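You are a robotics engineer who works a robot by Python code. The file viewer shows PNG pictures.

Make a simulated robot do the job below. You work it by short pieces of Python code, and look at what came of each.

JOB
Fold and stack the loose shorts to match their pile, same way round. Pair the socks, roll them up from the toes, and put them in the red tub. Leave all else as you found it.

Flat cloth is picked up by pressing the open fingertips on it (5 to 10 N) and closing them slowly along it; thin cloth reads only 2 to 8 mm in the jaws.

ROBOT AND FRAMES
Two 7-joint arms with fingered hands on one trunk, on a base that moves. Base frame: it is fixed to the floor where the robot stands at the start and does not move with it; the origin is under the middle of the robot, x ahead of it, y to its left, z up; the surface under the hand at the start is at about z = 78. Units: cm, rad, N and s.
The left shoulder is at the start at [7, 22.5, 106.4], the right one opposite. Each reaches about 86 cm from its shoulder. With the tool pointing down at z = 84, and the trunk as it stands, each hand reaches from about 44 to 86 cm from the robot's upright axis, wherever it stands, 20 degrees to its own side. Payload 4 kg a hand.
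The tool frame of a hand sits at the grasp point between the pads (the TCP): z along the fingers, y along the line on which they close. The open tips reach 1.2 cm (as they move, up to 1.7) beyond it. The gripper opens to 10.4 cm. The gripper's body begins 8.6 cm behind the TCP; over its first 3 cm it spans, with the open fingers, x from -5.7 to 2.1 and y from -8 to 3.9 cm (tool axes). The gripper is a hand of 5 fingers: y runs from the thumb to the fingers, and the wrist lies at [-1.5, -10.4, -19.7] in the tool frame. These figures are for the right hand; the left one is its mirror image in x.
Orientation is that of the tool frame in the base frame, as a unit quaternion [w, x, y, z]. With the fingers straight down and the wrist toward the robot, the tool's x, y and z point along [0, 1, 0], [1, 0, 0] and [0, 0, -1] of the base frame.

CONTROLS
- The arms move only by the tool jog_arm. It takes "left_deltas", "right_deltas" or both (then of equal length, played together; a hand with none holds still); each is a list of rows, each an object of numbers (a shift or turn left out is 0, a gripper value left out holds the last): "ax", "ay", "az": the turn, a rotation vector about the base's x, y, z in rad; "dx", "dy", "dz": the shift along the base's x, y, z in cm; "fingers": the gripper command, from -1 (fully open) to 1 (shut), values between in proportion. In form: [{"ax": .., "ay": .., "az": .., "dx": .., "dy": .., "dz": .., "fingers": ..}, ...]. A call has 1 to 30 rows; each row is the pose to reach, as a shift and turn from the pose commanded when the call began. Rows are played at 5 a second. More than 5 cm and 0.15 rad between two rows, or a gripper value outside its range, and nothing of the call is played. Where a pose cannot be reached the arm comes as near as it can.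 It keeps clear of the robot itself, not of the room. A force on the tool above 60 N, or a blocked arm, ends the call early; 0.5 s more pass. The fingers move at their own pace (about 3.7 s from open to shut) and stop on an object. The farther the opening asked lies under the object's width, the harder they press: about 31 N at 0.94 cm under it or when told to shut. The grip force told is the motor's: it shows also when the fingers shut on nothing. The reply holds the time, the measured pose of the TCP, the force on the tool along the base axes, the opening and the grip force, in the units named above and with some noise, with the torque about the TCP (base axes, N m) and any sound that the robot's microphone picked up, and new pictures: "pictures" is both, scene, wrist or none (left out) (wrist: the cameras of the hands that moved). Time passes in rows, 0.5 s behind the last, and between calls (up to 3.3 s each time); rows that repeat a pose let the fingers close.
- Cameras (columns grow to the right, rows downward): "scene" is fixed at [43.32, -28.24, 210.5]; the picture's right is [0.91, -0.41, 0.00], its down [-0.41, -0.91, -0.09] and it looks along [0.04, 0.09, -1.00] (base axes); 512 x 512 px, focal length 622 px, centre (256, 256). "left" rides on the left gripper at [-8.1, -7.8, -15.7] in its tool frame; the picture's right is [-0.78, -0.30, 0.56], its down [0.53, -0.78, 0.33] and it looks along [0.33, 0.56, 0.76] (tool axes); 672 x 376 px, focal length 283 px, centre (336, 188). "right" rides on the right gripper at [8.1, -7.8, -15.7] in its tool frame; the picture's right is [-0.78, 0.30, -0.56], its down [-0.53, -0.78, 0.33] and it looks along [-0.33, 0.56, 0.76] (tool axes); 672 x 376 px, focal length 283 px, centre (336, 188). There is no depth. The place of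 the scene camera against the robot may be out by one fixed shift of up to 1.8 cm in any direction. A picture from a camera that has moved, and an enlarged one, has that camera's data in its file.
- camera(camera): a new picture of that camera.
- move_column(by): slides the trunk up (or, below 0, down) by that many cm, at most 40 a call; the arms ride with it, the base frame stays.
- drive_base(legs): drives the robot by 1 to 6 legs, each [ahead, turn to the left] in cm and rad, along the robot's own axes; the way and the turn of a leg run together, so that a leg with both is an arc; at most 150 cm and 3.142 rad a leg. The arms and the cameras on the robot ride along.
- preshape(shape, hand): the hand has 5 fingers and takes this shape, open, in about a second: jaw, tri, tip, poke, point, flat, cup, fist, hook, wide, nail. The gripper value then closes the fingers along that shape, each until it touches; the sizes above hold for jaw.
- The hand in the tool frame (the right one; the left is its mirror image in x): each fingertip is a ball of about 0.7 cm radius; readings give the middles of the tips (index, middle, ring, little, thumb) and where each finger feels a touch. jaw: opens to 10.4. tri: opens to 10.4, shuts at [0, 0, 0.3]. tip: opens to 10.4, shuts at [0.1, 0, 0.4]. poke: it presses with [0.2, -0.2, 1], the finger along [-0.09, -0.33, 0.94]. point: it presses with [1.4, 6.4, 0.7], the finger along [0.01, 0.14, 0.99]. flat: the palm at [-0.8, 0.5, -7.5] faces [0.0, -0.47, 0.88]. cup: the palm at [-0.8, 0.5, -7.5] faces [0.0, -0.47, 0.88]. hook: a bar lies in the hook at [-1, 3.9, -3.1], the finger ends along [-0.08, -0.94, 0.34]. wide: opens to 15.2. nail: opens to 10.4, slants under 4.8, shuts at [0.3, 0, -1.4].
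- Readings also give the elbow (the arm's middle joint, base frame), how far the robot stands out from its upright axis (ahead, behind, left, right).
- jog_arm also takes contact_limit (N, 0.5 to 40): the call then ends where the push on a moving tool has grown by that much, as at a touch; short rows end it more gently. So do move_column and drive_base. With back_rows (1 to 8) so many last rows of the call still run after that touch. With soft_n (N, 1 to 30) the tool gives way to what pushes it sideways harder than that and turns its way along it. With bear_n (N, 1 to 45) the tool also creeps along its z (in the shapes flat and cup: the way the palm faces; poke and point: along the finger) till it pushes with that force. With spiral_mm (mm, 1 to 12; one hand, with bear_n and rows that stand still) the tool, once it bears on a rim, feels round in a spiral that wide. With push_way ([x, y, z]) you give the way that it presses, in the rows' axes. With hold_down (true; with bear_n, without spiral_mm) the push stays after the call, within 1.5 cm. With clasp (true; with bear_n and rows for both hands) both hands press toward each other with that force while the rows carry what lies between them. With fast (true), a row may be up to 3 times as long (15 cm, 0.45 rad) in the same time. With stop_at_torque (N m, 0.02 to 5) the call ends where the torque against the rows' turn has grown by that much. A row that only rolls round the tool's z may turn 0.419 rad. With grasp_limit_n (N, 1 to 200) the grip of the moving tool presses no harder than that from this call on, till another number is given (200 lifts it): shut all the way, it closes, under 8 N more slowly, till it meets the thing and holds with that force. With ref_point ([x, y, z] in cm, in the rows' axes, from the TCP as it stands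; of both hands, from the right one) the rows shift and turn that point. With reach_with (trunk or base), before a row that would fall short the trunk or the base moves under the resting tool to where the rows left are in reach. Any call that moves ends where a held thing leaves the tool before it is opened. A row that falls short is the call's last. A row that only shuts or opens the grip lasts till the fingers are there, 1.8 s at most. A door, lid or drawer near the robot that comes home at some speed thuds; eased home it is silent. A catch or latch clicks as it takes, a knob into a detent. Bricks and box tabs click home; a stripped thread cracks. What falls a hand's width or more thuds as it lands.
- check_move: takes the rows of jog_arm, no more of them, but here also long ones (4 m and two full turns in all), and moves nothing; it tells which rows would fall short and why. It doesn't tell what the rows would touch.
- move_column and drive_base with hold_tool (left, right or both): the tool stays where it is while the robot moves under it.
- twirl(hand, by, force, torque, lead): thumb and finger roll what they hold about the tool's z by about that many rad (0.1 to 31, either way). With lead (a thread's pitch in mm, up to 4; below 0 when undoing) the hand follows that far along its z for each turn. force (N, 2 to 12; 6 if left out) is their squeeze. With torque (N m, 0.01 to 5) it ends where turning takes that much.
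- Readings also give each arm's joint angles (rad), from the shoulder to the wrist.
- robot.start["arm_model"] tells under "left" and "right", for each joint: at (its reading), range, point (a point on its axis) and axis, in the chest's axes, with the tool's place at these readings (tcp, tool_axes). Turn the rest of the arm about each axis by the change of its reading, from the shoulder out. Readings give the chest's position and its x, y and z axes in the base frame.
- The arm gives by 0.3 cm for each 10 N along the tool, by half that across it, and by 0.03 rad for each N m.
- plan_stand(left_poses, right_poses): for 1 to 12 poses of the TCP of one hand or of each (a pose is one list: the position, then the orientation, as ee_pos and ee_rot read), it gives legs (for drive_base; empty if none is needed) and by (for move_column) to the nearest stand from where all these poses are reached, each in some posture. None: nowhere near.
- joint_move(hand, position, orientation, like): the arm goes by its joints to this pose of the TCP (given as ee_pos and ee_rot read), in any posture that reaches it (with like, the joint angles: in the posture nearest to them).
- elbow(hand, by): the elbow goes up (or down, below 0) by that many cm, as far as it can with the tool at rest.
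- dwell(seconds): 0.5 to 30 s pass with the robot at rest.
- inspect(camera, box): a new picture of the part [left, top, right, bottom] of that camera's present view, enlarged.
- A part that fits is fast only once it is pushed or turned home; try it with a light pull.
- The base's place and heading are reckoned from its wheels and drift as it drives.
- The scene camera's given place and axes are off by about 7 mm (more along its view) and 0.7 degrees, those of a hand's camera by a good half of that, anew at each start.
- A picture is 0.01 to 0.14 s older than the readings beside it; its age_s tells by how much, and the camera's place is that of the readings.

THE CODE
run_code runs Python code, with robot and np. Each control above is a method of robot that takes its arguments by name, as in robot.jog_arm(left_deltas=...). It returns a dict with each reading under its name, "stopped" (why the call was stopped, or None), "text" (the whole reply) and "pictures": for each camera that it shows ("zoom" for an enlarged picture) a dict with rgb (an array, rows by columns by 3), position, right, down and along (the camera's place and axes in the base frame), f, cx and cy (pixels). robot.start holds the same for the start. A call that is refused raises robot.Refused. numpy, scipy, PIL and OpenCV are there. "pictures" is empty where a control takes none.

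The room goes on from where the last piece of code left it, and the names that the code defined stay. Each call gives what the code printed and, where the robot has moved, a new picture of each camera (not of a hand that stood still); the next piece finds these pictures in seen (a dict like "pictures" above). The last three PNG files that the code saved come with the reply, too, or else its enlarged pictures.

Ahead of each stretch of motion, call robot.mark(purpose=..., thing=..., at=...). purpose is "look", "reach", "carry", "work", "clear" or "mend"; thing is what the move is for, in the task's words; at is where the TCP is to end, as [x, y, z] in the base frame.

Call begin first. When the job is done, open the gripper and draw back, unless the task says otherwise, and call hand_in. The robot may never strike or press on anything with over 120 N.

Request:
begin()

```text
The code runs in /workdir/runs/start0.
clock: 0.0
left_ee_pos: [60.42, 8.82, 96.58]
left_ee_rot: [0.0, 0.707, 0.707, 0.0]
left_ft_force: [0.0, 0.0, 0.0]
left_torque: [0.0, 0.0, 0.0]
left_width: 10.37
left_gripper_force: 0.0
left_shape: jaw
left_fingertips: [[-0.6, 5.79, 0.26], [1.1, 5.9, 0.41], [2.81, 6.02, 0.02], [4.29, 5.68, -1.93], [0.0, -5.92, 0.2]]
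left_joint angles: [1.45, 0.463, -1.1, 1.679, 0.908, -1.689, 1.009]
left_elbow: [37.2, 35.7, 103.7]
right_ee_pos: [50.81, -36.95, 90.24]
right_ee_rot: [0.001, 0.706, 0.708, -0.001]
right_ft_force: [0.0, 0.0, 0.0]
right_torque: [0.0, 0.0, 0.0]
right_width: 10.37
right_gripper_force: 0.0
right_shape: jaw
right_fingertips: [[0.61, 5.88, 0.25], [-1.07, 5.87, 0.42], [-2.85, 5.91, 0.1], [-4.25, 5.7, -1.97], [-0.03, -5.89, 0.18]]
right_joint angles: [0.541, 1.019, -0.12, 2.033, 0.977, -1.62, 0.45]
right_elbow: [17.7, -50.5, 92.4]
trunk travel left (down, up): [-55.9, 38.1]
robot x, y, heading: [0.06, -0.13, 0.005]
stands out: [68.0, 27.0, 43.0, 58.0]
chest position: [0.02, -0.01, 106.4]
chest axes: [[1.0, 0.0, -0.0002], [0.0, 1.0, 0.0001], [0.0002, -0.0001, 1.0]]
at 0 s; pictures: scene, right, left
```

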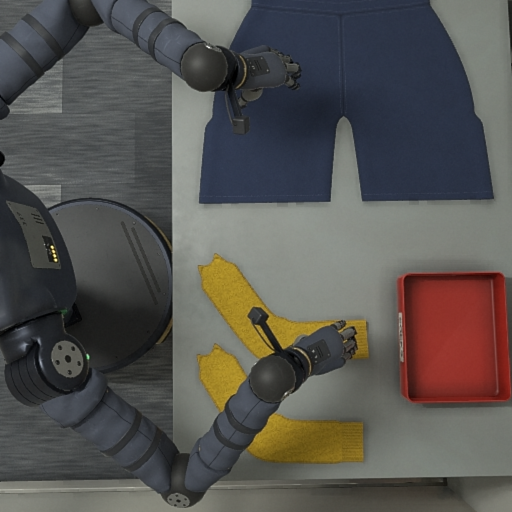

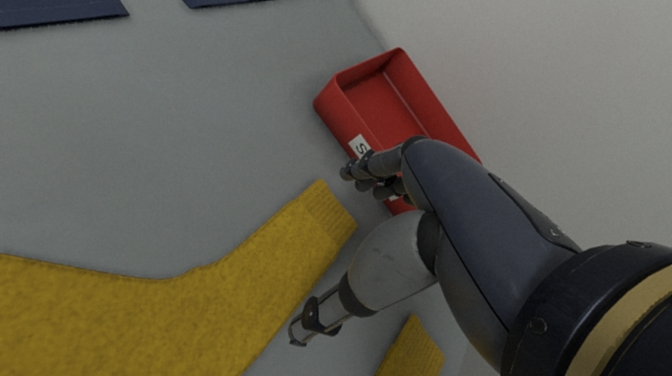

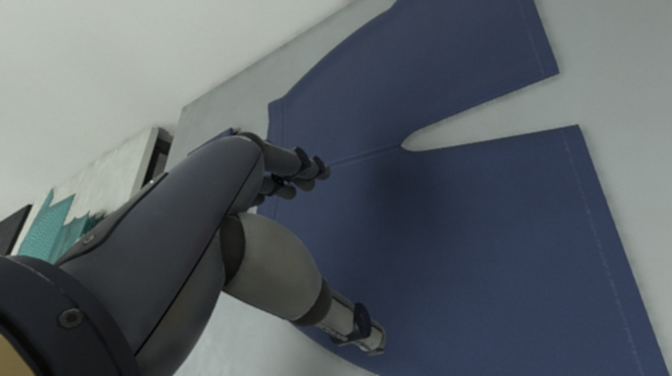

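```python
import numpy as np, json
from PIL import Image
print(robot.start.keys())
for k,v in robot.start.items():
    if k not in ('pictures','text'): print(k, v)
for c,p in robot.start['pictures'].items():
    print(c, {k:v for k,v in p.items() if k!='rgb'})
r=robot.inspect(camera='left', box=[0,100,220,320])
print(r['text'])
r=robot.inspect(camera='scene', box=[170,0,512,230])
r=robot.inspect(camera='scene', box=[170,230,512,512])
```

```text
dict_keys(['stopped', 'text', 'clock', 'left_ee_pos', 'left_ee_rot', 'left_ft_force', 'left_torque', 'left_width', 'left_gripper_force', 'left_shape', 'left_fingertips', 'left_joint angles', 'left_elbow', 'right_ee_pos', 'right_ee_rot', 'right_ft_force', 'right_torque', 'right_width', 'right_gripper_force', 'right_shape', 'right_fingertips', 'right_joint angles', 'right_elbow', 'trunk travel left (down, up)', 'robot x, y, heading', 'stands out', 'chest position', 'chest axes', 'pictures', 'arm_model'])
stopped None
clock 0.0
left_ee_pos [60.42, 8.82, 96.58]
left_ee_rot [0.0, 0.707, 0.707, 0.0]
left_ft_force [0.0, 0.0, 0.0]
left_torque [0.0, 0.0, 0.0]
left_width 10.37
left_gripper_force 0.0
left_shape jaw
left_fingertips [[-0.6, 5.79, 0.26], [1.1, 5.9, 0.41], [2.81, 6.02, 0.02], [4.29, 5.68, -1.93], [0.0, -5.92, 0.2]]
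left_joint angles [1.45, 0.463, -1.1, 1.679, 0.908, -1.689, 1.009]
left_elbow [37.2, 35.7, 103.7]
right_ee_pos [50.81, -36.95, 90.24]
right_ee_rot [0.001, 0.706, 0.708, -0.001]
right_ft_force [0.0, 0.0, 0.0]
right_torque [0.0, 0.0, 0.0]
right_width 10.37
right_gripper_force 0.0
right_shape jaw
right_fingertips [[0.61, 5.88, 0.25], [-1.07, 5.87, 0.42], [-2.85, 5.91, 0.1], [-4.25, 5.7, -1.97], [-0.03, -5.89, 0.18]]
right_joint angles [0.541, 1.019, -0.12, 2.033, 0.977, -1.62, 0.45]
right_elbow [17.7, -50.5, 92.4]
trunk travel left (down, up) [-55.9, 38.1]
robot x, y, heading [0.06, -0.13, 0.005]
stands out [68.0, 27.0, 43.0, 58.0]
chest position [0.02, -0.01, 106.4]
chest axes [[1.0, 0.0, -0.0002], [0.0, 1.0, 0.0001], [0.0002, -0.0001, 1.0]]
arm_model {'left': {'at': [1.45019, 0.46338, -1.09868, 1.67883, 0.90775, -1.68948, 1.0088], 'range': [[-1.15192, 2.96706], [-0.40143, 2.56563], [-2.56563, 2.56563], [0.03491, 2.51327], [-2.86234, 2.86234], [-2.00713, 2.00713], [-3.00197, 3.00197]], 'point': [[6.98, 15.51, 0.01], [6.98, 22.51, 0.01], [15.77, 26.94, -1.06], [37.19, 35.67, -2.74], [42.54, 28.05, 1.23], [49.94, 10.33, 9.94], [53.25, 10.33, 5.55]], 'axis': [[0.0, -1.0, 0.0001], [0.1202, 0.0001, 0.9928], [-0.8881, -0.4469, 0.1075], [0.0947, -0.4068, -0.9086], [-0.3514, 0.8403, -0.4129], [-0.6758, -0.5329, -0.5093], [-0.6019, -0.0001, 0.7986]], 'slides': [False, False, False, False, False, False, False], 'tcp': [60.39, 8.84, -9.79], 'tool_axes': [[-0.0001, 1.0, 0.0001], [1.0, 0.0001, 0.0], [0.0, 0.0001, -1.0]]}, 'right': {'at': [0.54158, 1.01927, -0.12008, 2.03278, 0.97826, -1.61949, 0.44977], 'range': [[-1.15192, 2.96706], [-0.40143, 2.56563], [-2.56563, 2.56563], [0.03491, 2.51327], [-2.86234, 2.86234], [-2.00713, 2.00713], [-3.00197, 3.00197]], 'point': [[6.98, -15.49, 0.01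], [6.98, -22.49, 0.01], [9.66, -30.92, -4.43], [17.7, -50.47, -13.95], [25.82, -47.62, -8.63], [40.33, -38.43, 3.6], [43.64, -38.43, -0.79]], 'axis': [[0.0, -1.0, 0.0001], [-0.8569, -0.0001, -0.5156], [0.2701, -0.8518, -0.4489], [-0.3332, -0.5201, 0.7864], [0.6882, 0.4359, 0.58], [0.3485, -0.8997, 0.2628], [0.6021, 0.0, -0.7984]], 'slides': [False, False, False, False, False, False, False], 'tcp': [50.78, -36.93, -16.12], 'tool_axes': [[-0.0015, 1.0, -0.0012], [1.0, 0.0015, 0.0004], [0.0004, -0.0012, -1.0]]}}
scene {'position': array([ 43.32, -28.24, 210.5 ]), 'right': array([ 0.9128, -0.4085,  0.    ]), 'down': array([-0.4066, -0.9087, -0.0949]), 'along': array([ 0.0388,  0.0866, -0.9955]), 'f': 621.5, 'cx': 256.0, 'cy': 256.0, 'age_s': 0.078}
right {'position': array([ 42.95, -28.91, 106.01]), 'right': array([ 0.2968, -0.7762,  0.5562]), 'down': array([-0.7766, -0.5351, -0.3323]), 'along': array([ 0.5556, -0.3333, -0.7617]), 'f': 283.3, 'cx': 336.0, 'cy': 188.0, 'age_s': 0.041}
left {'position': array([ 52.63,   0.75, 112.41]), 'right': array([-0.2972, -0.7749, -0.5578]), 'down': array([-0.7767,  0.536 , -0.3309]), 'along': array([ 0.5554,  0.3348, -0.7611]), 'f': 283.3, 'cx': 336.0, 'cy': 188.0, 'age_s': 0.021}
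1.71 times; it has an f, cx and cy of its own
at 0 s; pictures: 002_zoom.png, 003_zoom.png, 004_zoom.png
```

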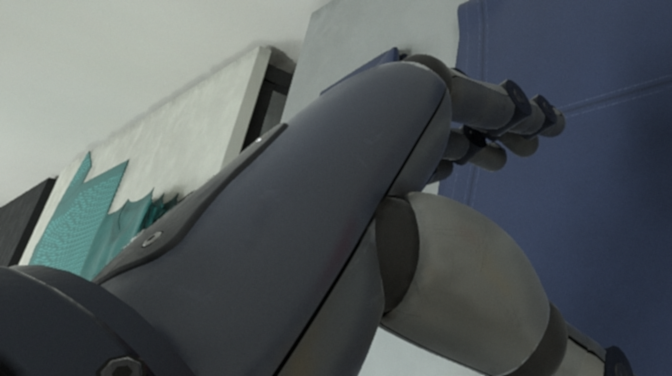

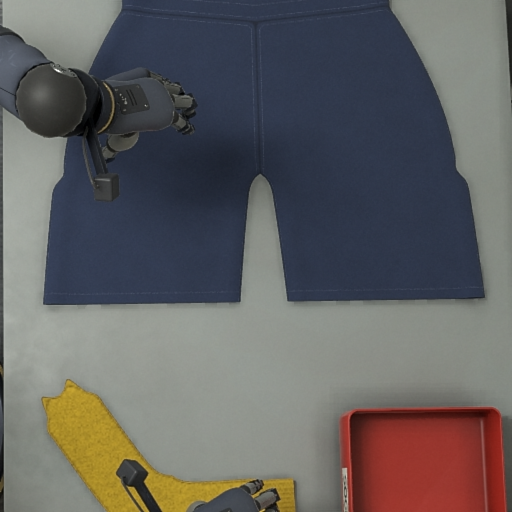

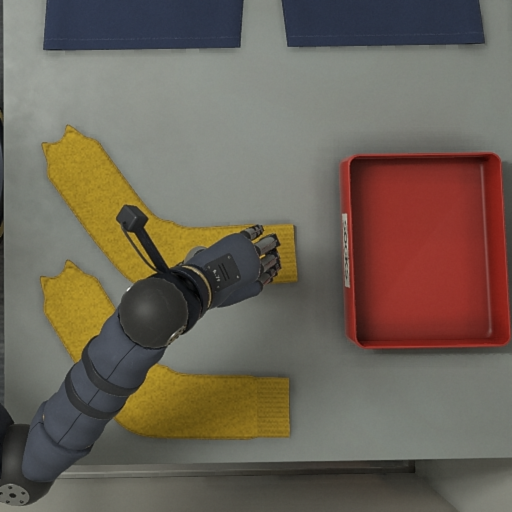

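```python
import cv2
from scipy.spatial.transform import Rotation as R
U=np.array([0.9128,-0.4085,0]);U/=np.linalg.norm(U); V=np.array([-U[1],U[0],0]); Z=np.array([0,0,1.])
def T(u,v,z): return u*U+v*V+z*Z
def Ti(p): p=np.array(p,float); return np.array([p@U,p@V,p[2]])
def ray(p,c,r):
    d=p['along']+p['right']*(c-p['cx'])/p['f']+p['down']*(r-p['cy'])/p['f']; return d
def px(p,c,r,z=78):
    d=ray(p,c,r); t=(z-p['position'][2])/d[2]; return Ti(p['position']+t*d)
def proj(p,P):
    d=np.array(P)-p['position']; return np.array([p['cx']+p['f']*(d@p['right'])/(d@p['along']),p['cy']+p['f']*(d@p['down'])/(d@p['along'])])
def ortho(p,u0,u1,v0,v1,s=8,z=78,grid=10):
    us=np.arange(u0,u1,1/s); vs=np.arange(v1,v0,-1/s)
    uu,vv=np.meshgrid(us,vs)
    P=uu[...,None]*U+vv[...,None]*V+z*Z-p['position']
    a=P@p['along']
    mx=(p['cx']+p['f']*(P@p['right'])/a).astype(np.float32); my=(p['cy']+p['f']*(P@p['down'])/a).astype(np.float32)
    mx[a<=0]=-1
    im=cv2.remap(np.ascontiguousarray(p['rgb']).astype(np.uint8),mx,my,cv2.INTER_CUBIC)
    if grid:
        ov=im.copy()
        for u in np.arange(np.ceil(u0/grid)*grid,u1,grid):
            x=int(round((u-u0)*s)); cv2.line(ov,(x,0),(x,im.shape[0]),(255,255,255),1); cv2.putText(im,str(int(u)),(x+2,12),0,0.4,(255,255,0),1);cv2.putText(ov,str(int(u)),(x+2,12),0,0.4,(255,255,0),1)
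        for v in np.arange(np.ceil(v0/grid)*grid,v1,grid):
            y=int(round((v1-v)*s)); cv2.line(ov,(0,y),(im.shape[1],y),(255,255,255),1); cv2.putText(im,str(int(v)),(2,y-2),0,0.4,(255,255,0),1);cv2.putText(ov,str(int(v)),(2,y-2),0,0.4,(255,255,0),1)
        im=cv2.addWeighted(im,0.75,ov,0.25,0)
    return im
def save(im,n): Image.fromarray(im).save(n)
P0=robot.start['pictures']
save(ortho(P0['scene'],0,115,-60,70,7),'o_scene.png')
save(ortho(P0['left'],0,115,-20,130,6),'o_left.png')
save(ortho(P0['right'],0,115,-60,40,7),'o_right.png')
print(Ti(robot.start['left_ee_pos']),Ti(robot.start['right_ee_pos']))
```

```text
[51.54644495 32.73122076 96.58      ] [ 61.47110438 -12.97158151  90.24      ]
at 0 s; pictures: o_scene.png, o_left.png, o_right.png
```

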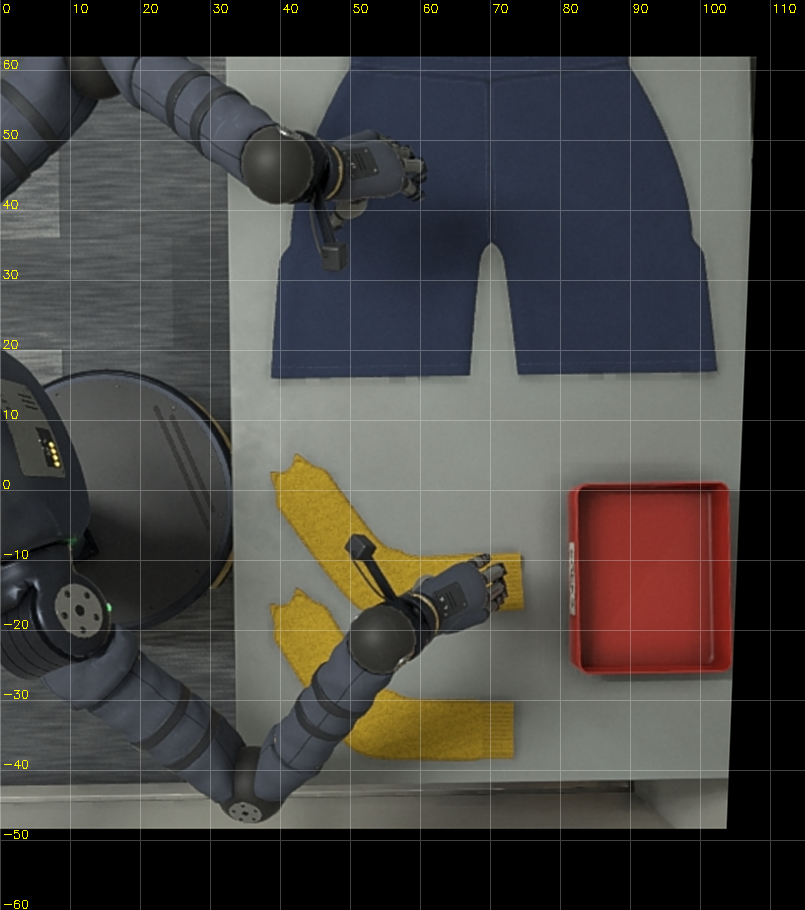

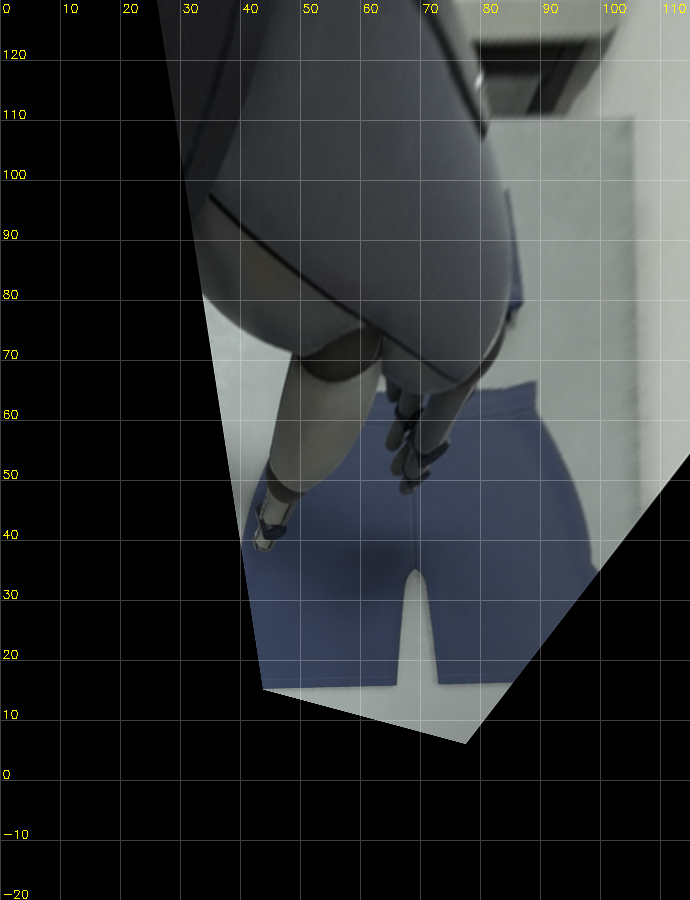

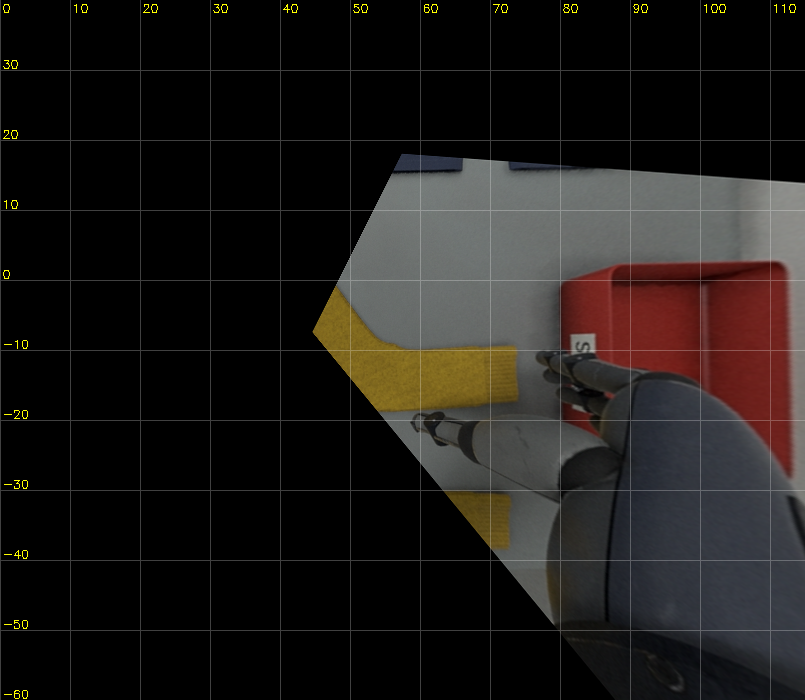

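```python
r=robot.inspect(camera='scene', box=[0,0,256,256])
r=robot.inspect(camera='scene', box=[0,256,256,512])
r=robot.inspect(camera='left', box=[0,90,300,300])
AM=robot.start['arm_model']
def fk(side,q,full=False):
    m=AM[side]; Rm=np.eye(3); t=np.zeros(3); pts=[];axs=[]
    for i in range(7):
        p=np.array(m['point'][i]); a=np.array(m['axis'][i]); a=a/np.linalg.norm(a)
        pts.append(Rm@p+t); axs.append(Rm@a)
        Ri=R.from_rotvec(a*(q[i]-m['at'][i])).as_matrix()
        t=t+Rm@(p-Ri@p); Rm=Rm@Ri
    pos=Rm@np.array(m['tcp'])+t; Rt=Rm@np.array(m['tool_axes']).T
    return (pos,Rt,np.array(pts),np.array(axs)) if full else (pos,Rt)
for s in ('left','right'):
    pos,Rt,pts,axs=fk(s,AM[s]['at'],True)
    print(pos,np.linalg.norm(pts[3]-pts[1]),np.linalg.norm(pts[5]-pts[3]),np.linalg.norm(pos-pts[5]))
def quat(Rm):
    q=R.from_matrix(Rm).as_quat(); return [q[3],q[0],q[1],q[2]]
def mat(q): return R.from_quat([q[1],q[2],q[3],q[0]]).as_matrix()
TH=np.arctan2(U[1],U[0]); print(TH)
Rd=np.array([[0,1,0],[1,0,0],[0,0,-1.]])
def ori(yaw=0,pitch=0,roll=0):
    # yaw from the table's u axis; pitch>0 leans the fingers forward (tool +y side); roll>0 leans them to tool +x side
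    return R.from_euler('z',TH+yaw).as_matrix()@R.from_euler('y',-pitch).as_matrix()@R.from_euler('x',roll).as_matrix()@Rd
print(robot.plan_stand(left_poses=[list(T(86,62,79))+quat(ori()),list(T(53,62,79))+quat(ori())],right_poses=[list(T(98,20,79))+quat(ori()),list(T(42,20,79))+quat(ori())]))
```

```text
[60.39  8.84 -9.79] 33.06648151829886 31.071860259726968 22.37622622338271
[ 50.78 -36.93 -16.12] 33.055716600914884 31.065752847790442 22.368077700151172
-0.42079306047652537
{'stopped': None, 'text': 'legs: [[0.0, 0.588], [54.08, 0.0], [0.0, -0.588]]\nby: 10.0', 'legs': [[0.0, 0.588], [54.08, 0.0], [0.0, -0.588]], 'by': 10.0, 'pictures': {}}
at 0 s; pictures: scene, 005_zoom.png, 006_zoom.png, 007_zoom.png
```

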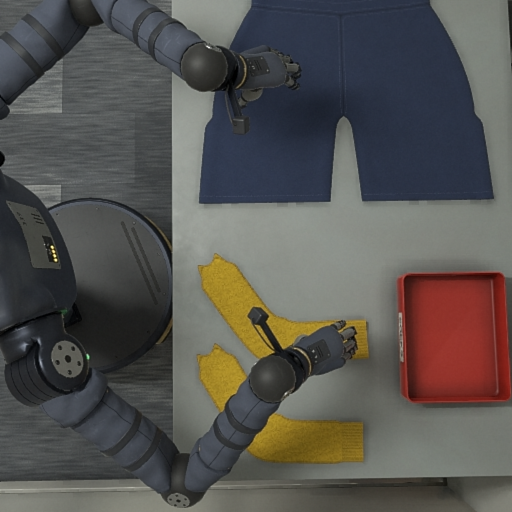

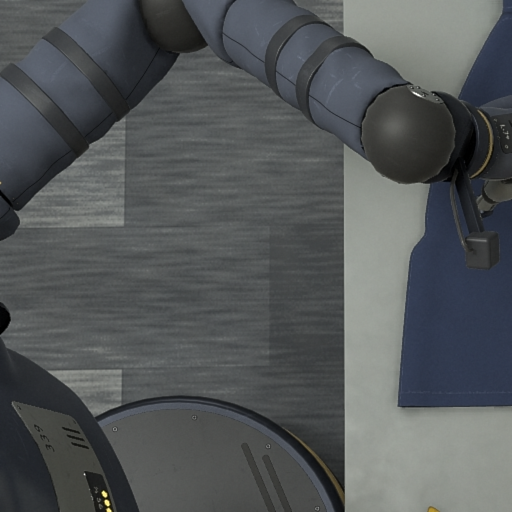

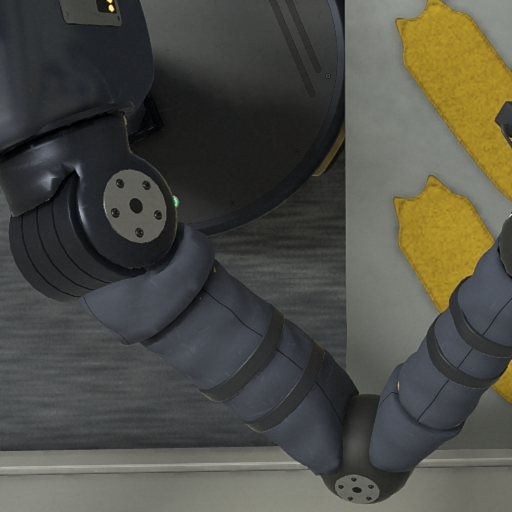

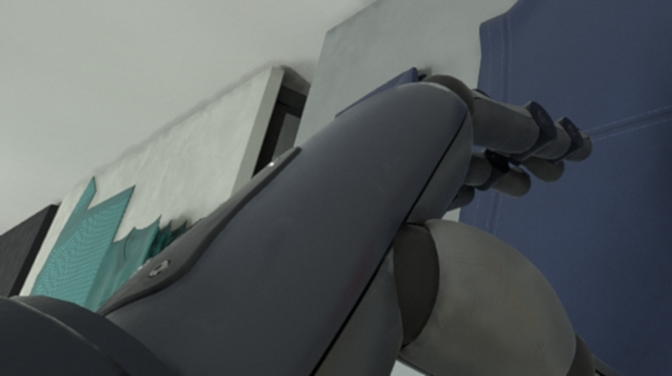

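```python
robot.mark(purpose='reach',thing='the loose shorts (driving to their place at the table)',at=list(T(52,62,96)))
r=robot.drive_base(legs=[[0,0.36]])
print(r['text'])
pl=robot.camera(camera='left')['pictures']['left']
save(ortho(pl,25,115,40,130,9),'o_left.png')
```

```text
clock: 1.6
left_ee_pos: [53.5, 29.47, 96.54]
left_ee_rot: [0.0, 0.569, 0.822, 0.0]
left_ft_force: [-0.1, -0.4, 0.5]
left_torque: [0.06, 0.14, 0.03]
left_width: 10.37
left_gripper_force: 0.0
left_shape: jaw
left_fingertips: [[-0.6, 5.79, 0.26], [1.1, 5.9, 0.41], [2.81, 6.02, 0.02], [4.29, 5.68, -1.93], [0.0, -5.92, 0.2]]
left_joint angles: [1.449, 0.463, -1.098, 1.677, 0.908, -1.688, 1.009]
left_elbow: [22.3, 46.5, 103.6]
right_ee_pos: [60.56, -16.78, 90.21]
right_ee_rot: [0.0, 0.569, 0.823, 0.0]
right_ft_force: [0.1, -1.3, -0.2]
right_torque: [0.08, -0.05, 0.19]
right_width: 10.37
right_gripper_force: 0.1
right_shape: jaw
right_fingertips: [[0.61, 5.88, 0.25], [-1.07, 5.87, 0.42], [-2.85, 5.91, 0.1], [-4.25, 5.7, -1.97], [-0.03, -5.89, 0.18]]
right_joint angles: [0.539, 1.021, -0.119, 2.033, 0.979, -1.62, 0.45]
right_elbow: [34.3, -41.0, 92.5]
trunk travel left (down, up): [-55.9, 38.1]
robot x, y, heading: [0.38, 0.04, 0.354]
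stands out: [68.0, 27.0, 43.0, 58.0]
chest position: [0.04, -0.06, 106.4]
chest axes: [[0.9359, 0.3523, -0.0001], [-0.3523, 0.9359, 0.0007], [0.0004, -0.0006, 1.0]]
at 2 s; pictures: scene, right, left, o_left.png
```

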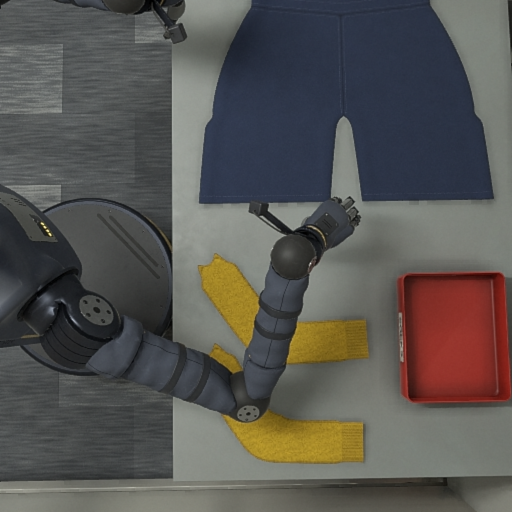

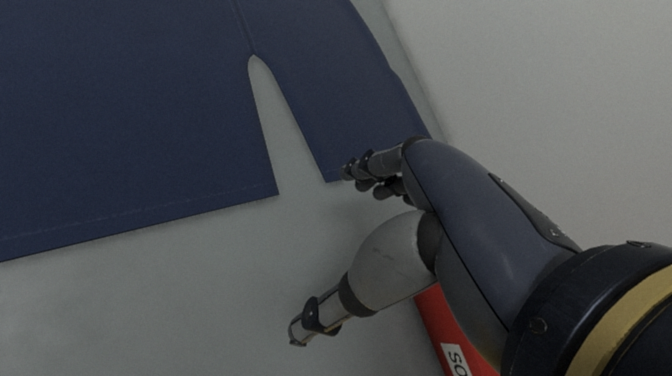

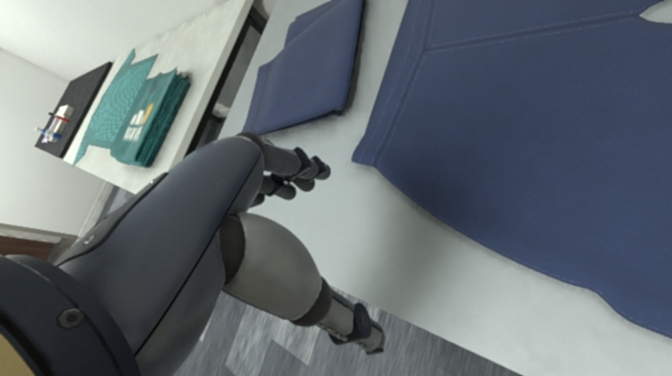

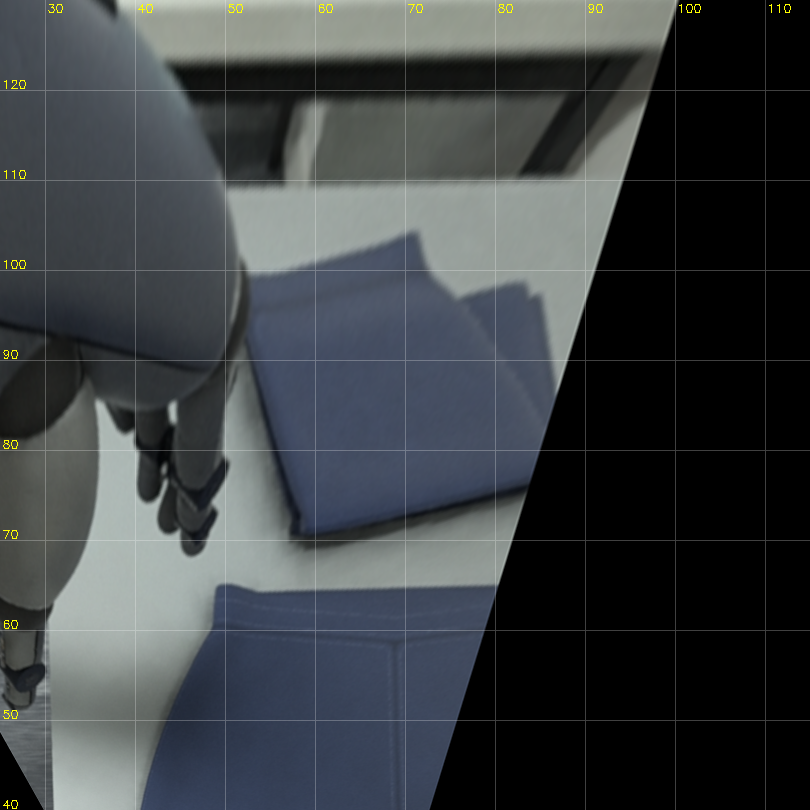

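```python
S1=robot.camera(camera='scene')['pictures']['scene']
z1=robot.inspect(camera='left', box=[200,0,460,146])['pictures']['zoom']
z2=robot.inspect(camera='left', box=[270,50,410,130])['pictures']['zoom']
z3=robot.inspect(camera='left', box=[20,30,270,200])['pictures']['zoom']
save(z1['rgb'],'z1.png');save(z2['rgb'],'z2.png')
save(ortho(z1,45,100,60,110,16,z=80,grid=5),'o_left.png')
```

```text
at 2 s; pictures: z1.png, z2.png, o_left.png
```

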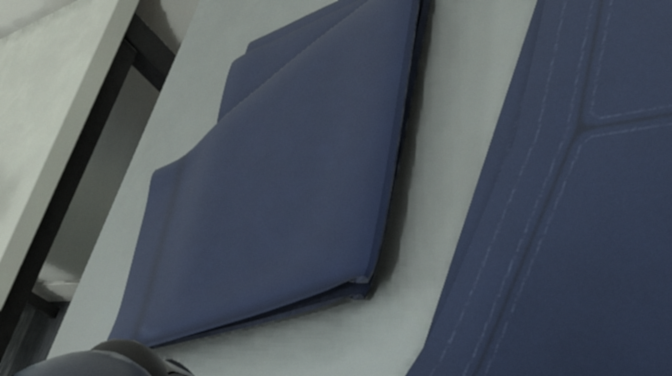

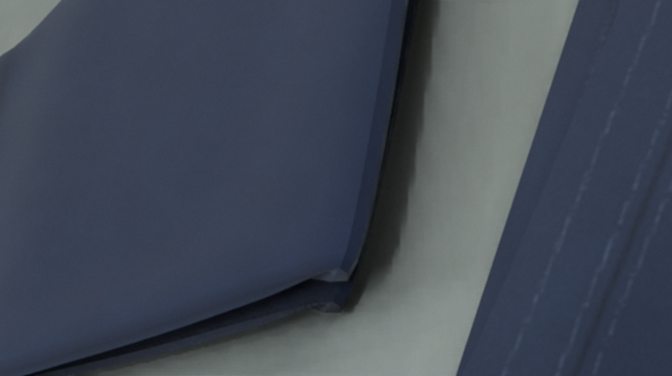

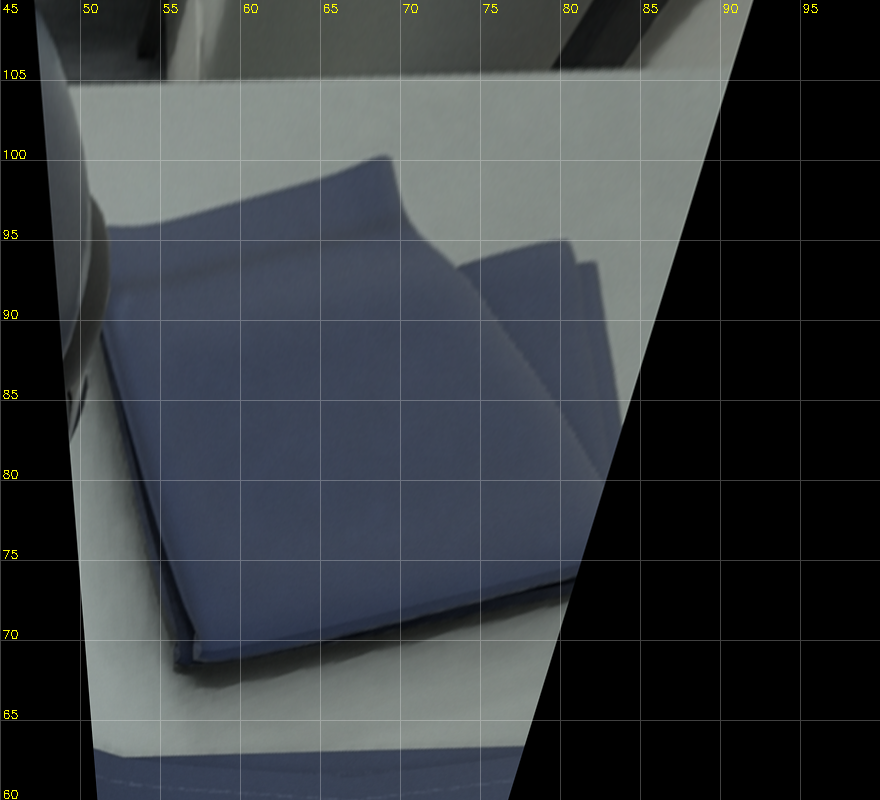

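```python
r=robot.drive_base(legs=[[0,0.58]])
print(r['text'])
pr=robot.camera(camera='right')['pictures']['right']
save(ortho(pr,25,115,40,130,9),'o_right.png')
z=robot.inspect(camera='scene', box=[0,150,230,420])['pictures']['zoom']; save(z['rgb'],'z1.png')
```

```text
clock: 3.8
left_ee_pos: [28.08, 54.26, 96.58]
left_ee_rot: [0.0, 0.305, 0.952, 0.0]
left_ft_force: [-1.8, 0.1, 1.6]
left_torque: [-0.08, -0.12, -0.09]
left_width: 10.37
left_gripper_force: 0.0
left_shape: jaw
left_fingertips: [[-0.6, 5.79, 0.26], [1.1, 5.9, 0.41], [2.81, 6.02, 0.02], [4.29, 5.68, -1.93], [0.0, -5.92, 0.2]]
left_joint angles: [1.45, 0.461, -1.098, 1.676, 0.906, -1.689, 1.007]
left_elbow: [-7.3, 51.0, 103.6]
right_ee_pos: [59.65, 19.77, 90.23]
right_ee_rot: [0.0, 0.304, 0.953, 0.0]
right_ft_force: [-0.1, -0.8, 0.7]
right_torque: [0.2, -0.02, 0.13]
right_width: 10.37
right_gripper_force: 0.1
right_shape: jaw
right_fingertips: [[0.61, 5.88, 0.25], [-1.07, 5.87, 0.42], [-2.85, 5.91, 0.1], [-4.25, 5.7, -1.97], [-0.03, -5.89, 0.18]]
right_joint angles: [0.539, 1.021, -0.119, 2.033, 0.981, -1.618, 0.449]
right_elbow: [51.4, -15.0, 92.5]
trunk travel left (down, up): [-55.9, 38.1]
robot x, y, heading: [0.44, 0.44, 0.954]
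stands out: [68.0, 27.0, 43.0, 58.0]
chest position: [0.06, -0.03, 106.4]
chest axes: [[0.5812, 0.8138, -0.0001], [-0.8138, 0.5812, 0.0005], [0.0005, -0.0003, 1.0]]
at 4 s; pictures: scene, right, left, o_right.png, z1.png
```

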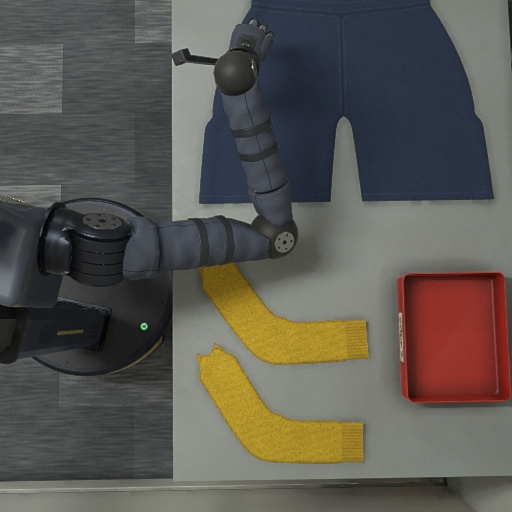

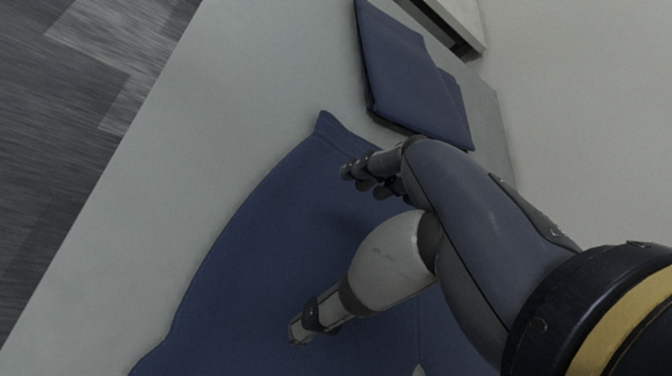

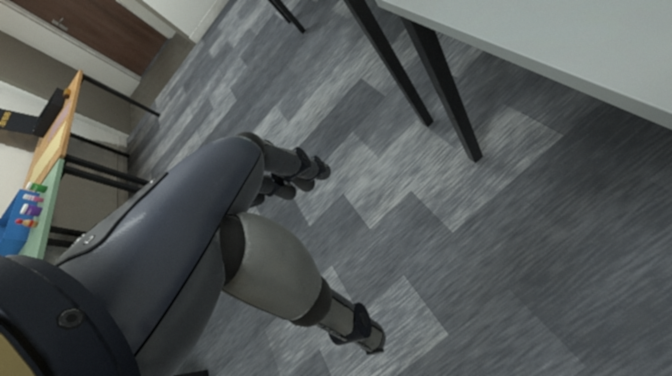

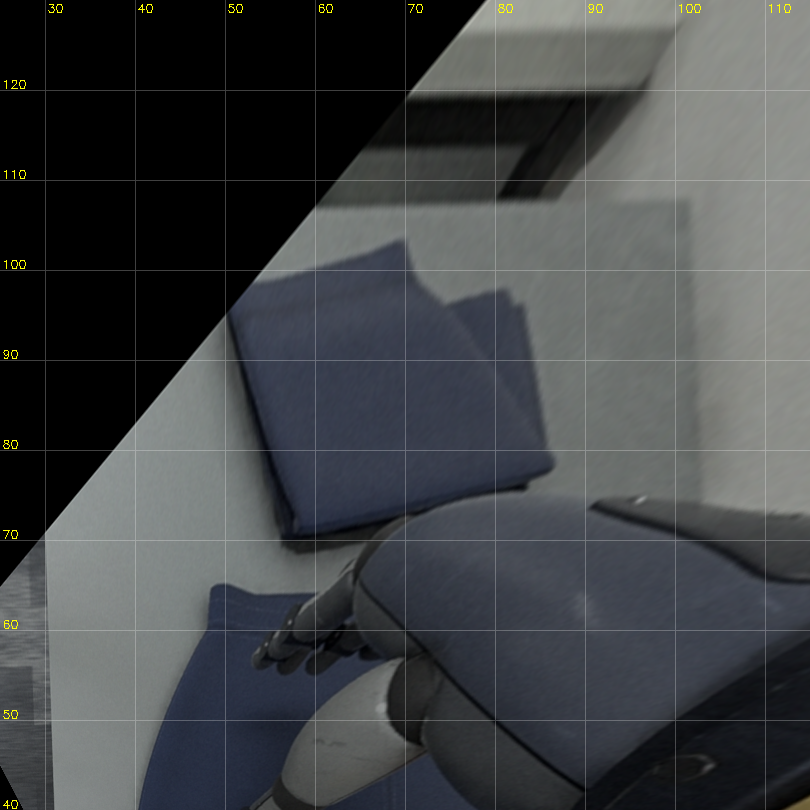

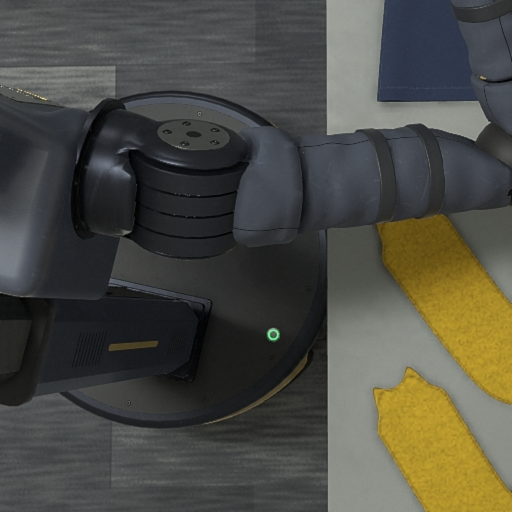

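```python
S2=robot.camera(camera='scene')['pictures']['scene']
h=0.95; X=np.array([np.cos(h),np.sin(h),0]);Y=np.array([-np.sin(h),np.cos(h),0])
for (c,r_) in [(108,298),(0,292),(110,240),(80,108),(0,88),(200,305),(190,378),(40,296),(35,395)]:
    d=ray(z,c,r_)
    out=[]
    for yy in (-14,-7,0):
        t=(yy-z['position']@Y)/(d@Y); P=z['position']+t*d; out.append((round(P@X,1),yy,round(P[2],1)))
    print((c,r_),out)
z4=robot.inspect(camera='right', box=[290,0,560,160])['pictures']['zoom']
save(z4['rgb'],'z1.png')
save(ortho(z4,45,100,60,110,16,z=80,grid=5),'o_right.png')
save(ortho(S2,25,110,-45,65,9,grid=5),'o_scene.png')
print(z4['position'],Ti(z4['position']),Ti(z1['position']))
```

```text
(108, 298) [(np.float64(-3.8), -14, np.float64(91.1)), (np.float64(-5.0), -7, np.float64(68.9)), (np.float64(-6.1), 0, np.float64(46.7))]
(0, 292) [(np.float64(-3.7), -14, np.float64(117.8)), (np.float64(-4.8), -7, np.float64(100.6)), (np.float64(-5.9), 0, np.float64(83.3))]
(110, 240) [(np.float64(1.9), -14, np.float64(94.6)), (np.float64(1.9), -7, np.float64(73.1)), (np.float64(1.8), 0, np.float64(51.6))]
(80, 108) [(np.float64(12.5), -14, np.float64(110.4)), (np.float64(14.4), -7, np.float64(91.8)), (np.float64(16.4), 0, np.float64(73.2))]
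(0, 88) [(np.float64(11.2), -14, np.float64(126.4)), (np.float64(12.8), -7, np.float64(110.7)), (np.float64(14.5), 0, np.float64(95.1))]
(200, 305) [(np.float64(-4.3), -14, np.float64(52.2)), (np.float64(-5.5), -7, np.float64(22.8)), (np.float64(-6.7), 0, np.float64(-6.7))]
(190, 378) [(np.float64(-14.3), -14, np.float64(48.6)), (np.float64(-17.4), -7, np.float64(18.5)), (np.float64(-20.5), 0, np.float64(-11.6))]
(40, 296) [(np.float64(-3.9), -14, np.float64(109.3)), (np.float64(-5.0), -7, np.float64(90.5)), (np.float64(-6.2), 0, np.float64(71.7))]
(35, 395) [(np.float64(-12.7), -14, np.float64(105.0)), (np.float64(-15.5), -7, np.float64(85.4)), (np.float64(-18.3), 0, np.float64(65.8))]
[ 48.44  18.06 106.  ] [ 36.83712056  36.27152808 106.        ] [ 36.95466009  37.55117039 112.35      ]
at 4 s; pictures: z1.png, o_right.png, o_scene.png
```

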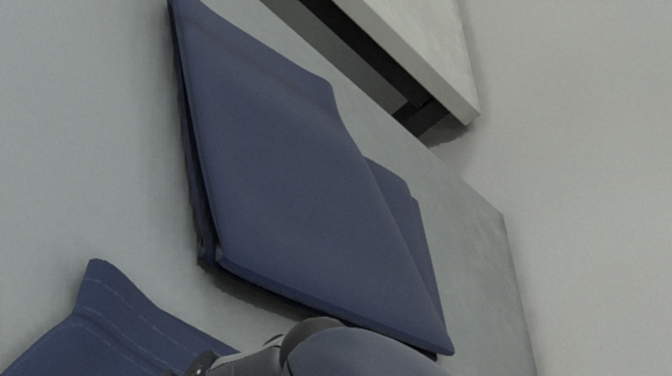

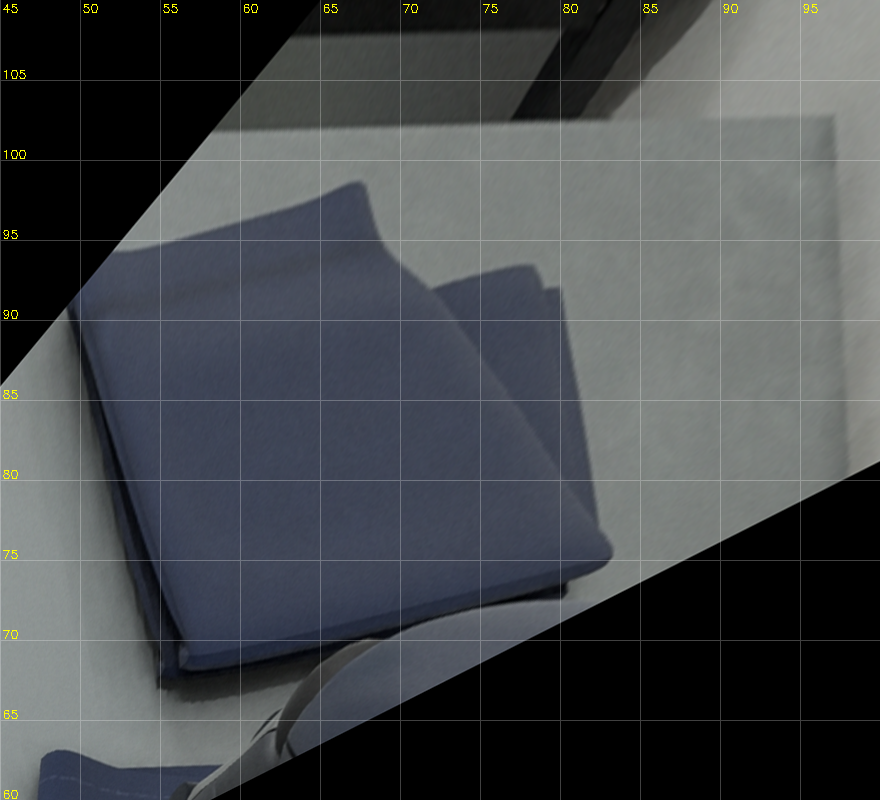

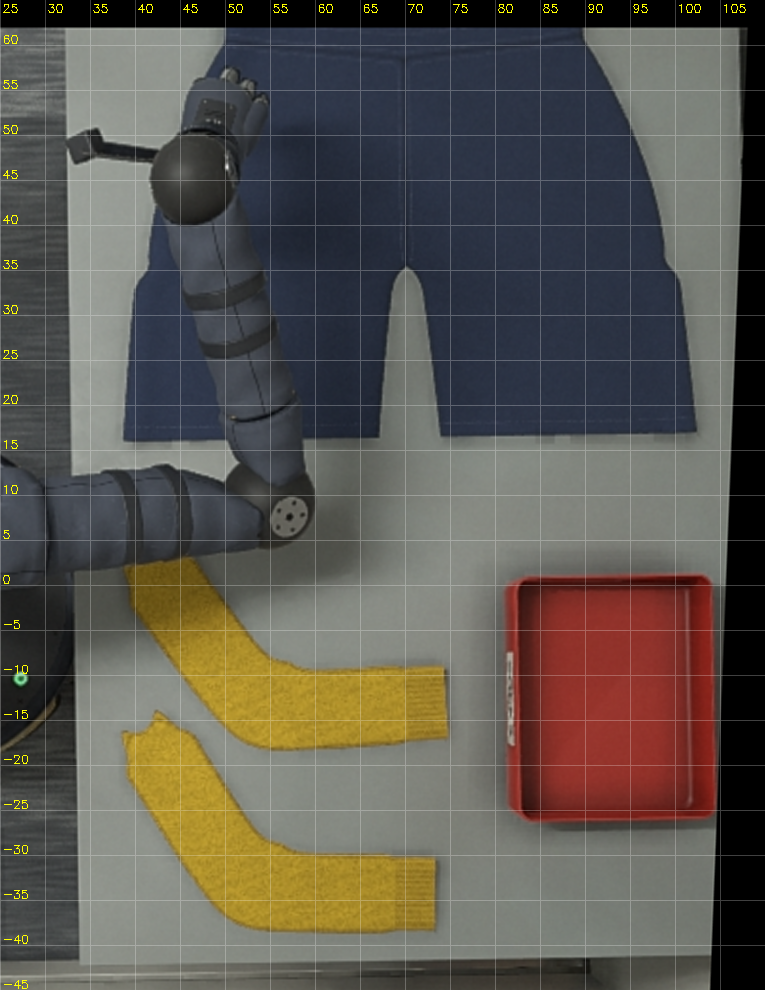

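```python
from scipy.optimize import least_squares
def ik(side,pos,Rt,q0=None,w=0.02):
    m=AM[side]; lo,hi=np.array(m['range']).T
    q0=np.array(m['at'] if q0 is None else q0)
    def f(q):
        p,Rr=fk(side,q)
        return np.r_[p-pos,30*R.from_matrix(Rr@Rt.T).as_rotvec(),w*(q-q0)]
    s=least_squares(f,np.clip(q0,lo+0.06,hi-0.06),bounds=(lo+0.05,hi-0.05),max_nfev=60)
    return s.x,np.linalg.norm(s.fun[:6])
def test(side,base,uvz,Rt,q0=None,verbose=True):
    bu,bv,hd,cz=base
    Rc=R.from_euler('z',TH+hd).as_matrix(); pc=T(bu,bv,cz)
    q,e=ik(side,Rc.T@(T(*uvz)-pc),Rc.T@Rt,q0)
    p,Rr,pts,_=fk(side,q,True)
    el=Ti(Rc@pts[3]+pc); d=np.linalg.norm(pts[5]-pts[1])
    if verbose: print(side,base,uvz,'err %.2f'%e,'q',np.round(q,2),'elbow',np.round(el),'reach %.0f'%d)
    return q,e
d2r=np.pi/180
for cz in (106.4,116):
  for bv in (45,55):
    print('---')
    test('left',(8,bv,0,cz),(52,62,79),ori()); test('right',(8,bv,0,cz),(42,19,79),ori())
    test('left',(28,bv,0,cz),(86,62,80),ori()); test('right',(28,bv,0,cz),(96,19,80),ori())
    test('left',(28,bv,0,cz),(73,41,79),ori(-90*d2r)); test('right',(28,bv,0,cz),(92,41,79),ori(90*d2r))
    test('left',(28,bv,0,cz),(92,41,79),ori(-90*d2r)); test('right',(28,bv,0,cz),(73,41,79),ori(90*d2r))
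```

```text
---
left (8, 45, 0, 106.4) (52, 62, 79) err 0.00 q [ 1.02  0.95 -1.28  2.37  0.61 -1.53  1.33] elbow [33. 93. 96.] reach 28
right (8, 45, 0, 106.4) (42, 19, 79) err 5.46 q [-0.07  0.72  0.04  2.46  0.63 -1.66  0.53] elbow [15.  1. 82.] reach 25
left (28, 45, 0, 106.4) (86, 62, 80) err 0.00 q [ 1.12  0.76 -1.2   1.87  0.72 -1.37  1.05] elbow [58. 89. 96.] reach 41
right (28, 45, 0, 106.4) (96, 19, 80) err 0.00 q [ 0.87  0.51 -0.54  1.41  0.56 -1.38  0.39] elbow [58.  7. 89.] reach 51
left (28, 45, 0, 106.4) (73, 41, 79) err 0.00 q [ 1.03  0.4  -1.13  1.78  1.34 -1.25 -0.38] elbow [62. 79. 91.] reach 43
right (28, 45, 0, 106.4) (92, 41, 79) err 0.00 q [ 1.12  0.15 -0.71  0.88  1.29 -1.5  -1.1 ] elbow [65. 19. 93.] reach 60
left (28, 45, 0, 106.4) (92, 41, 79) err 0.00 q [ 1.28  0.05 -1.11  0.74  1.59 -1.28 -1.04] elbow [67. 67. 98.] reach 61
right (28, 45, 0, 106.4) (73, 41, 79) err 0.00 q [ 0.74  0.46 -0.73  1.88  1.28 -1.52 -0.56] elbow [57.  9. 85.] reach 41
---
left (8, 55, 0, 106.4) (52, 62, 79) err 0.00 q [ 1.06  0.58 -1.33  2.26  0.54 -1.75  1.45] elbow [40. 94. 93.] reach 31
right (8, 55, 0, 106.4) (42, 19, 79) err 1.26 q [-1.06  1.16  0.83  2.46  0.89 -1.02  0.65] elbow [ 5.  2. 99.] reach 25
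left (28, 55, 0, 106.4) (86, 62, 80) err 0.00 q [ 1.16  0.49 -1.26  1.78  0.64 -1.49  1.17] elbow [63. 91. 95.] reach 43
right (28, 55, 0, 106.4) (96, 19, 80) err 0.00 q [ 0.84  0.64 -0.43  1.31  0.69 -1.3   0.18] elbow [56. 14. 90.] reach 53
left (28, 55, 0, 106.4) (73, 41, 79) err 0.00 q [ 1.09  0.13 -1.21  1.58  1.25 -1.21 -0.29] elbow [64. 80. 92.] reach 48
right (28, 55, 0, 106.4) (92, 41, 79) err 0.00 q [ 1.12  0.36 -0.77  0.93  1.45 -1.54 -1.2 ] elbow [64. 22. 94.] reach 59
left (28, 55, 0, 106.4) (92, 41, 79) err 0.30 q [ 1.43 -0.35 -1.48  0.13  2.03 -1.19 -1.24] elbow [ 65.  64. 102.] reach 64
right (28, 55, 0, 106.4) (73, 41, 79) err 0.00 q [ 0.69  0.72 -0.64  1.91  1.47 -1.5  -0.73] elbow [52. 12. 88.] reach 40
---
left (8, 45, 0, 116) (52, 62, 79) err 0.00 q [ 0.84  0.92 -1.39  2.22  0.34 -1.35  1.38] elbow [ 31.  93. 102.] reach 32
right (8, 45, 0, 116) (42, 19, 79) err 0.64 q [ 0.5   1.36 -1.28  2.46  0.16 -1.11  1.44] elbow [ 20.  -9. 109.] reach 25
left (28, 45, 0, 116) (86, 62, 80) err 0.00 q [ 0.98  0.73 -1.29  1.76  0.56 -1.19  1.1 ] elbow [ 57.  88. 102.] reach 44
right (28, 45, 0, 116) (96, 19, 80) err 0.00 q [ 0.73  0.47 -0.54  1.3   0.48 -1.17  0.36] elbow [56.  9. 95.] reach 53
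left (28, 45, 0, 116) (73, 41, 79) err 0.00 q [ 0.91  0.41 -1.25  1.67  1.27 -1.06 -0.5 ] elbow [60. 79. 98.] reach 46
right (28, 45, 0, 116) (92, 41, 79) err 0.00 q [ 1.09  0.14 -0.95  0.69  1.47 -1.28 -1.26] elbow [ 65.  19. 102.] reach 62
left (28, 45, 0, 116) (92, 41, 79) err 0.00 q [ 1.16 -0.06 -1.01  0.49  1.49 -1.2  -1.26] elbow [ 65.  64. 104.] reach 63
right (28, 45, 0, 116) (73, 41, 79) err 0.00 q [ 0.59  0.46 -0.79  1.76  1.18 -1.36 -0.73] elbow [53.  9. 92.] reach 44
---
left (8, 55, 0, 116) (52, 62, 79) err 0.00 q [ 0.89  0.59 -1.46  2.13  0.31 -1.56  1.47] elbow [37. 94. 98.] reach 35
right (8, 55, 0, 116) (42, 19, 79) err 0.00 q [ 0.17  1.69 -1.01  2.36  0.12 -0.68  1.54] elbow [ 16.  -0. 118.] reach 28
left (28, 55, 0, 116) (86, 62, 80) err 0.00 q [ 1.02  0.48 -1.35  1.67  0.49 -1.32  1.22] elbow [ 61.  91. 101.] reach 46
right (28, 55, 0, 116) (96, 19, 80) err 0.00 q [ 0.72  0.59 -0.45  1.19  0.65 -1.09  0.14] elbow [55. 15. 96.] reach 55
left (28, 55, 0, 116) (73, 41, 79) err 0.00 q [ 0.97  0.14 -1.32  1.46  1.2  -1.04 -0.41] elbow [62. 80. 98.] reach 50
right (28, 55, 0, 116) (92, 41, 79) err 0.00 q [ 1.05  0.31 -0.85  0.75  1.48 -1.38 -1.38] elbow [ 63.  24. 101.] reach 61
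left (28, 55, 0, 116) (92, 41, 79) err 1.81 q [ 1.28 -0.34 -1.53  0.12  2.04 -1.04 -1.34] elbow [ 64.  64. 107.] reach 64
right (28, 55, 0, 116) (73, 41, 79) err 0.00 q [ 0.51  0.66 -0.64  1.79  1.34 -1.38 -0.91] elbow [49. 13. 93.] reach 43
at 4 s; pictures: none, as the robot has not moved
```

```python
pl=robot.camera(camera='left')['pictures']['left']
for n,c,r_,zz in [('green corner',64,158,75),('green far',45,255,75),('orange',82,72,75),('leg foot',476,158,0),('leg foot2',428,123,0),('orange foot',158,114,0),('black',205,371,0),('table corner',378,0,78),('edge',672,118,78),('green leg',150,190,0)]:
    print(n,np.round(px(pl,c,r_,zz)))
z=robot.inspect(camera='left', box=[0,150,400,376])['pictures']['zoom']; save(z['rgb'],'z1.png')
save(ortho(pl,-100,60,20,220,4,z=0,grid=20),'o_left.png')
```

```text
green corner [-152.  271.   75.]
green far [-145.  180.   75.]
orange [-161.  437.   75.]
leg foot [ 32. 104.   0.]
leg foot2 [ 31. 132.   0.]
orange foot [-157.  421.    0.]
black [-144.  114.    0.]
table corner [ 28. 106.  78.]
edge [30. 58. 78.]
green leg [-184.  307.    0.]
at 4 s; pictures: z1.png, o_left.png
```

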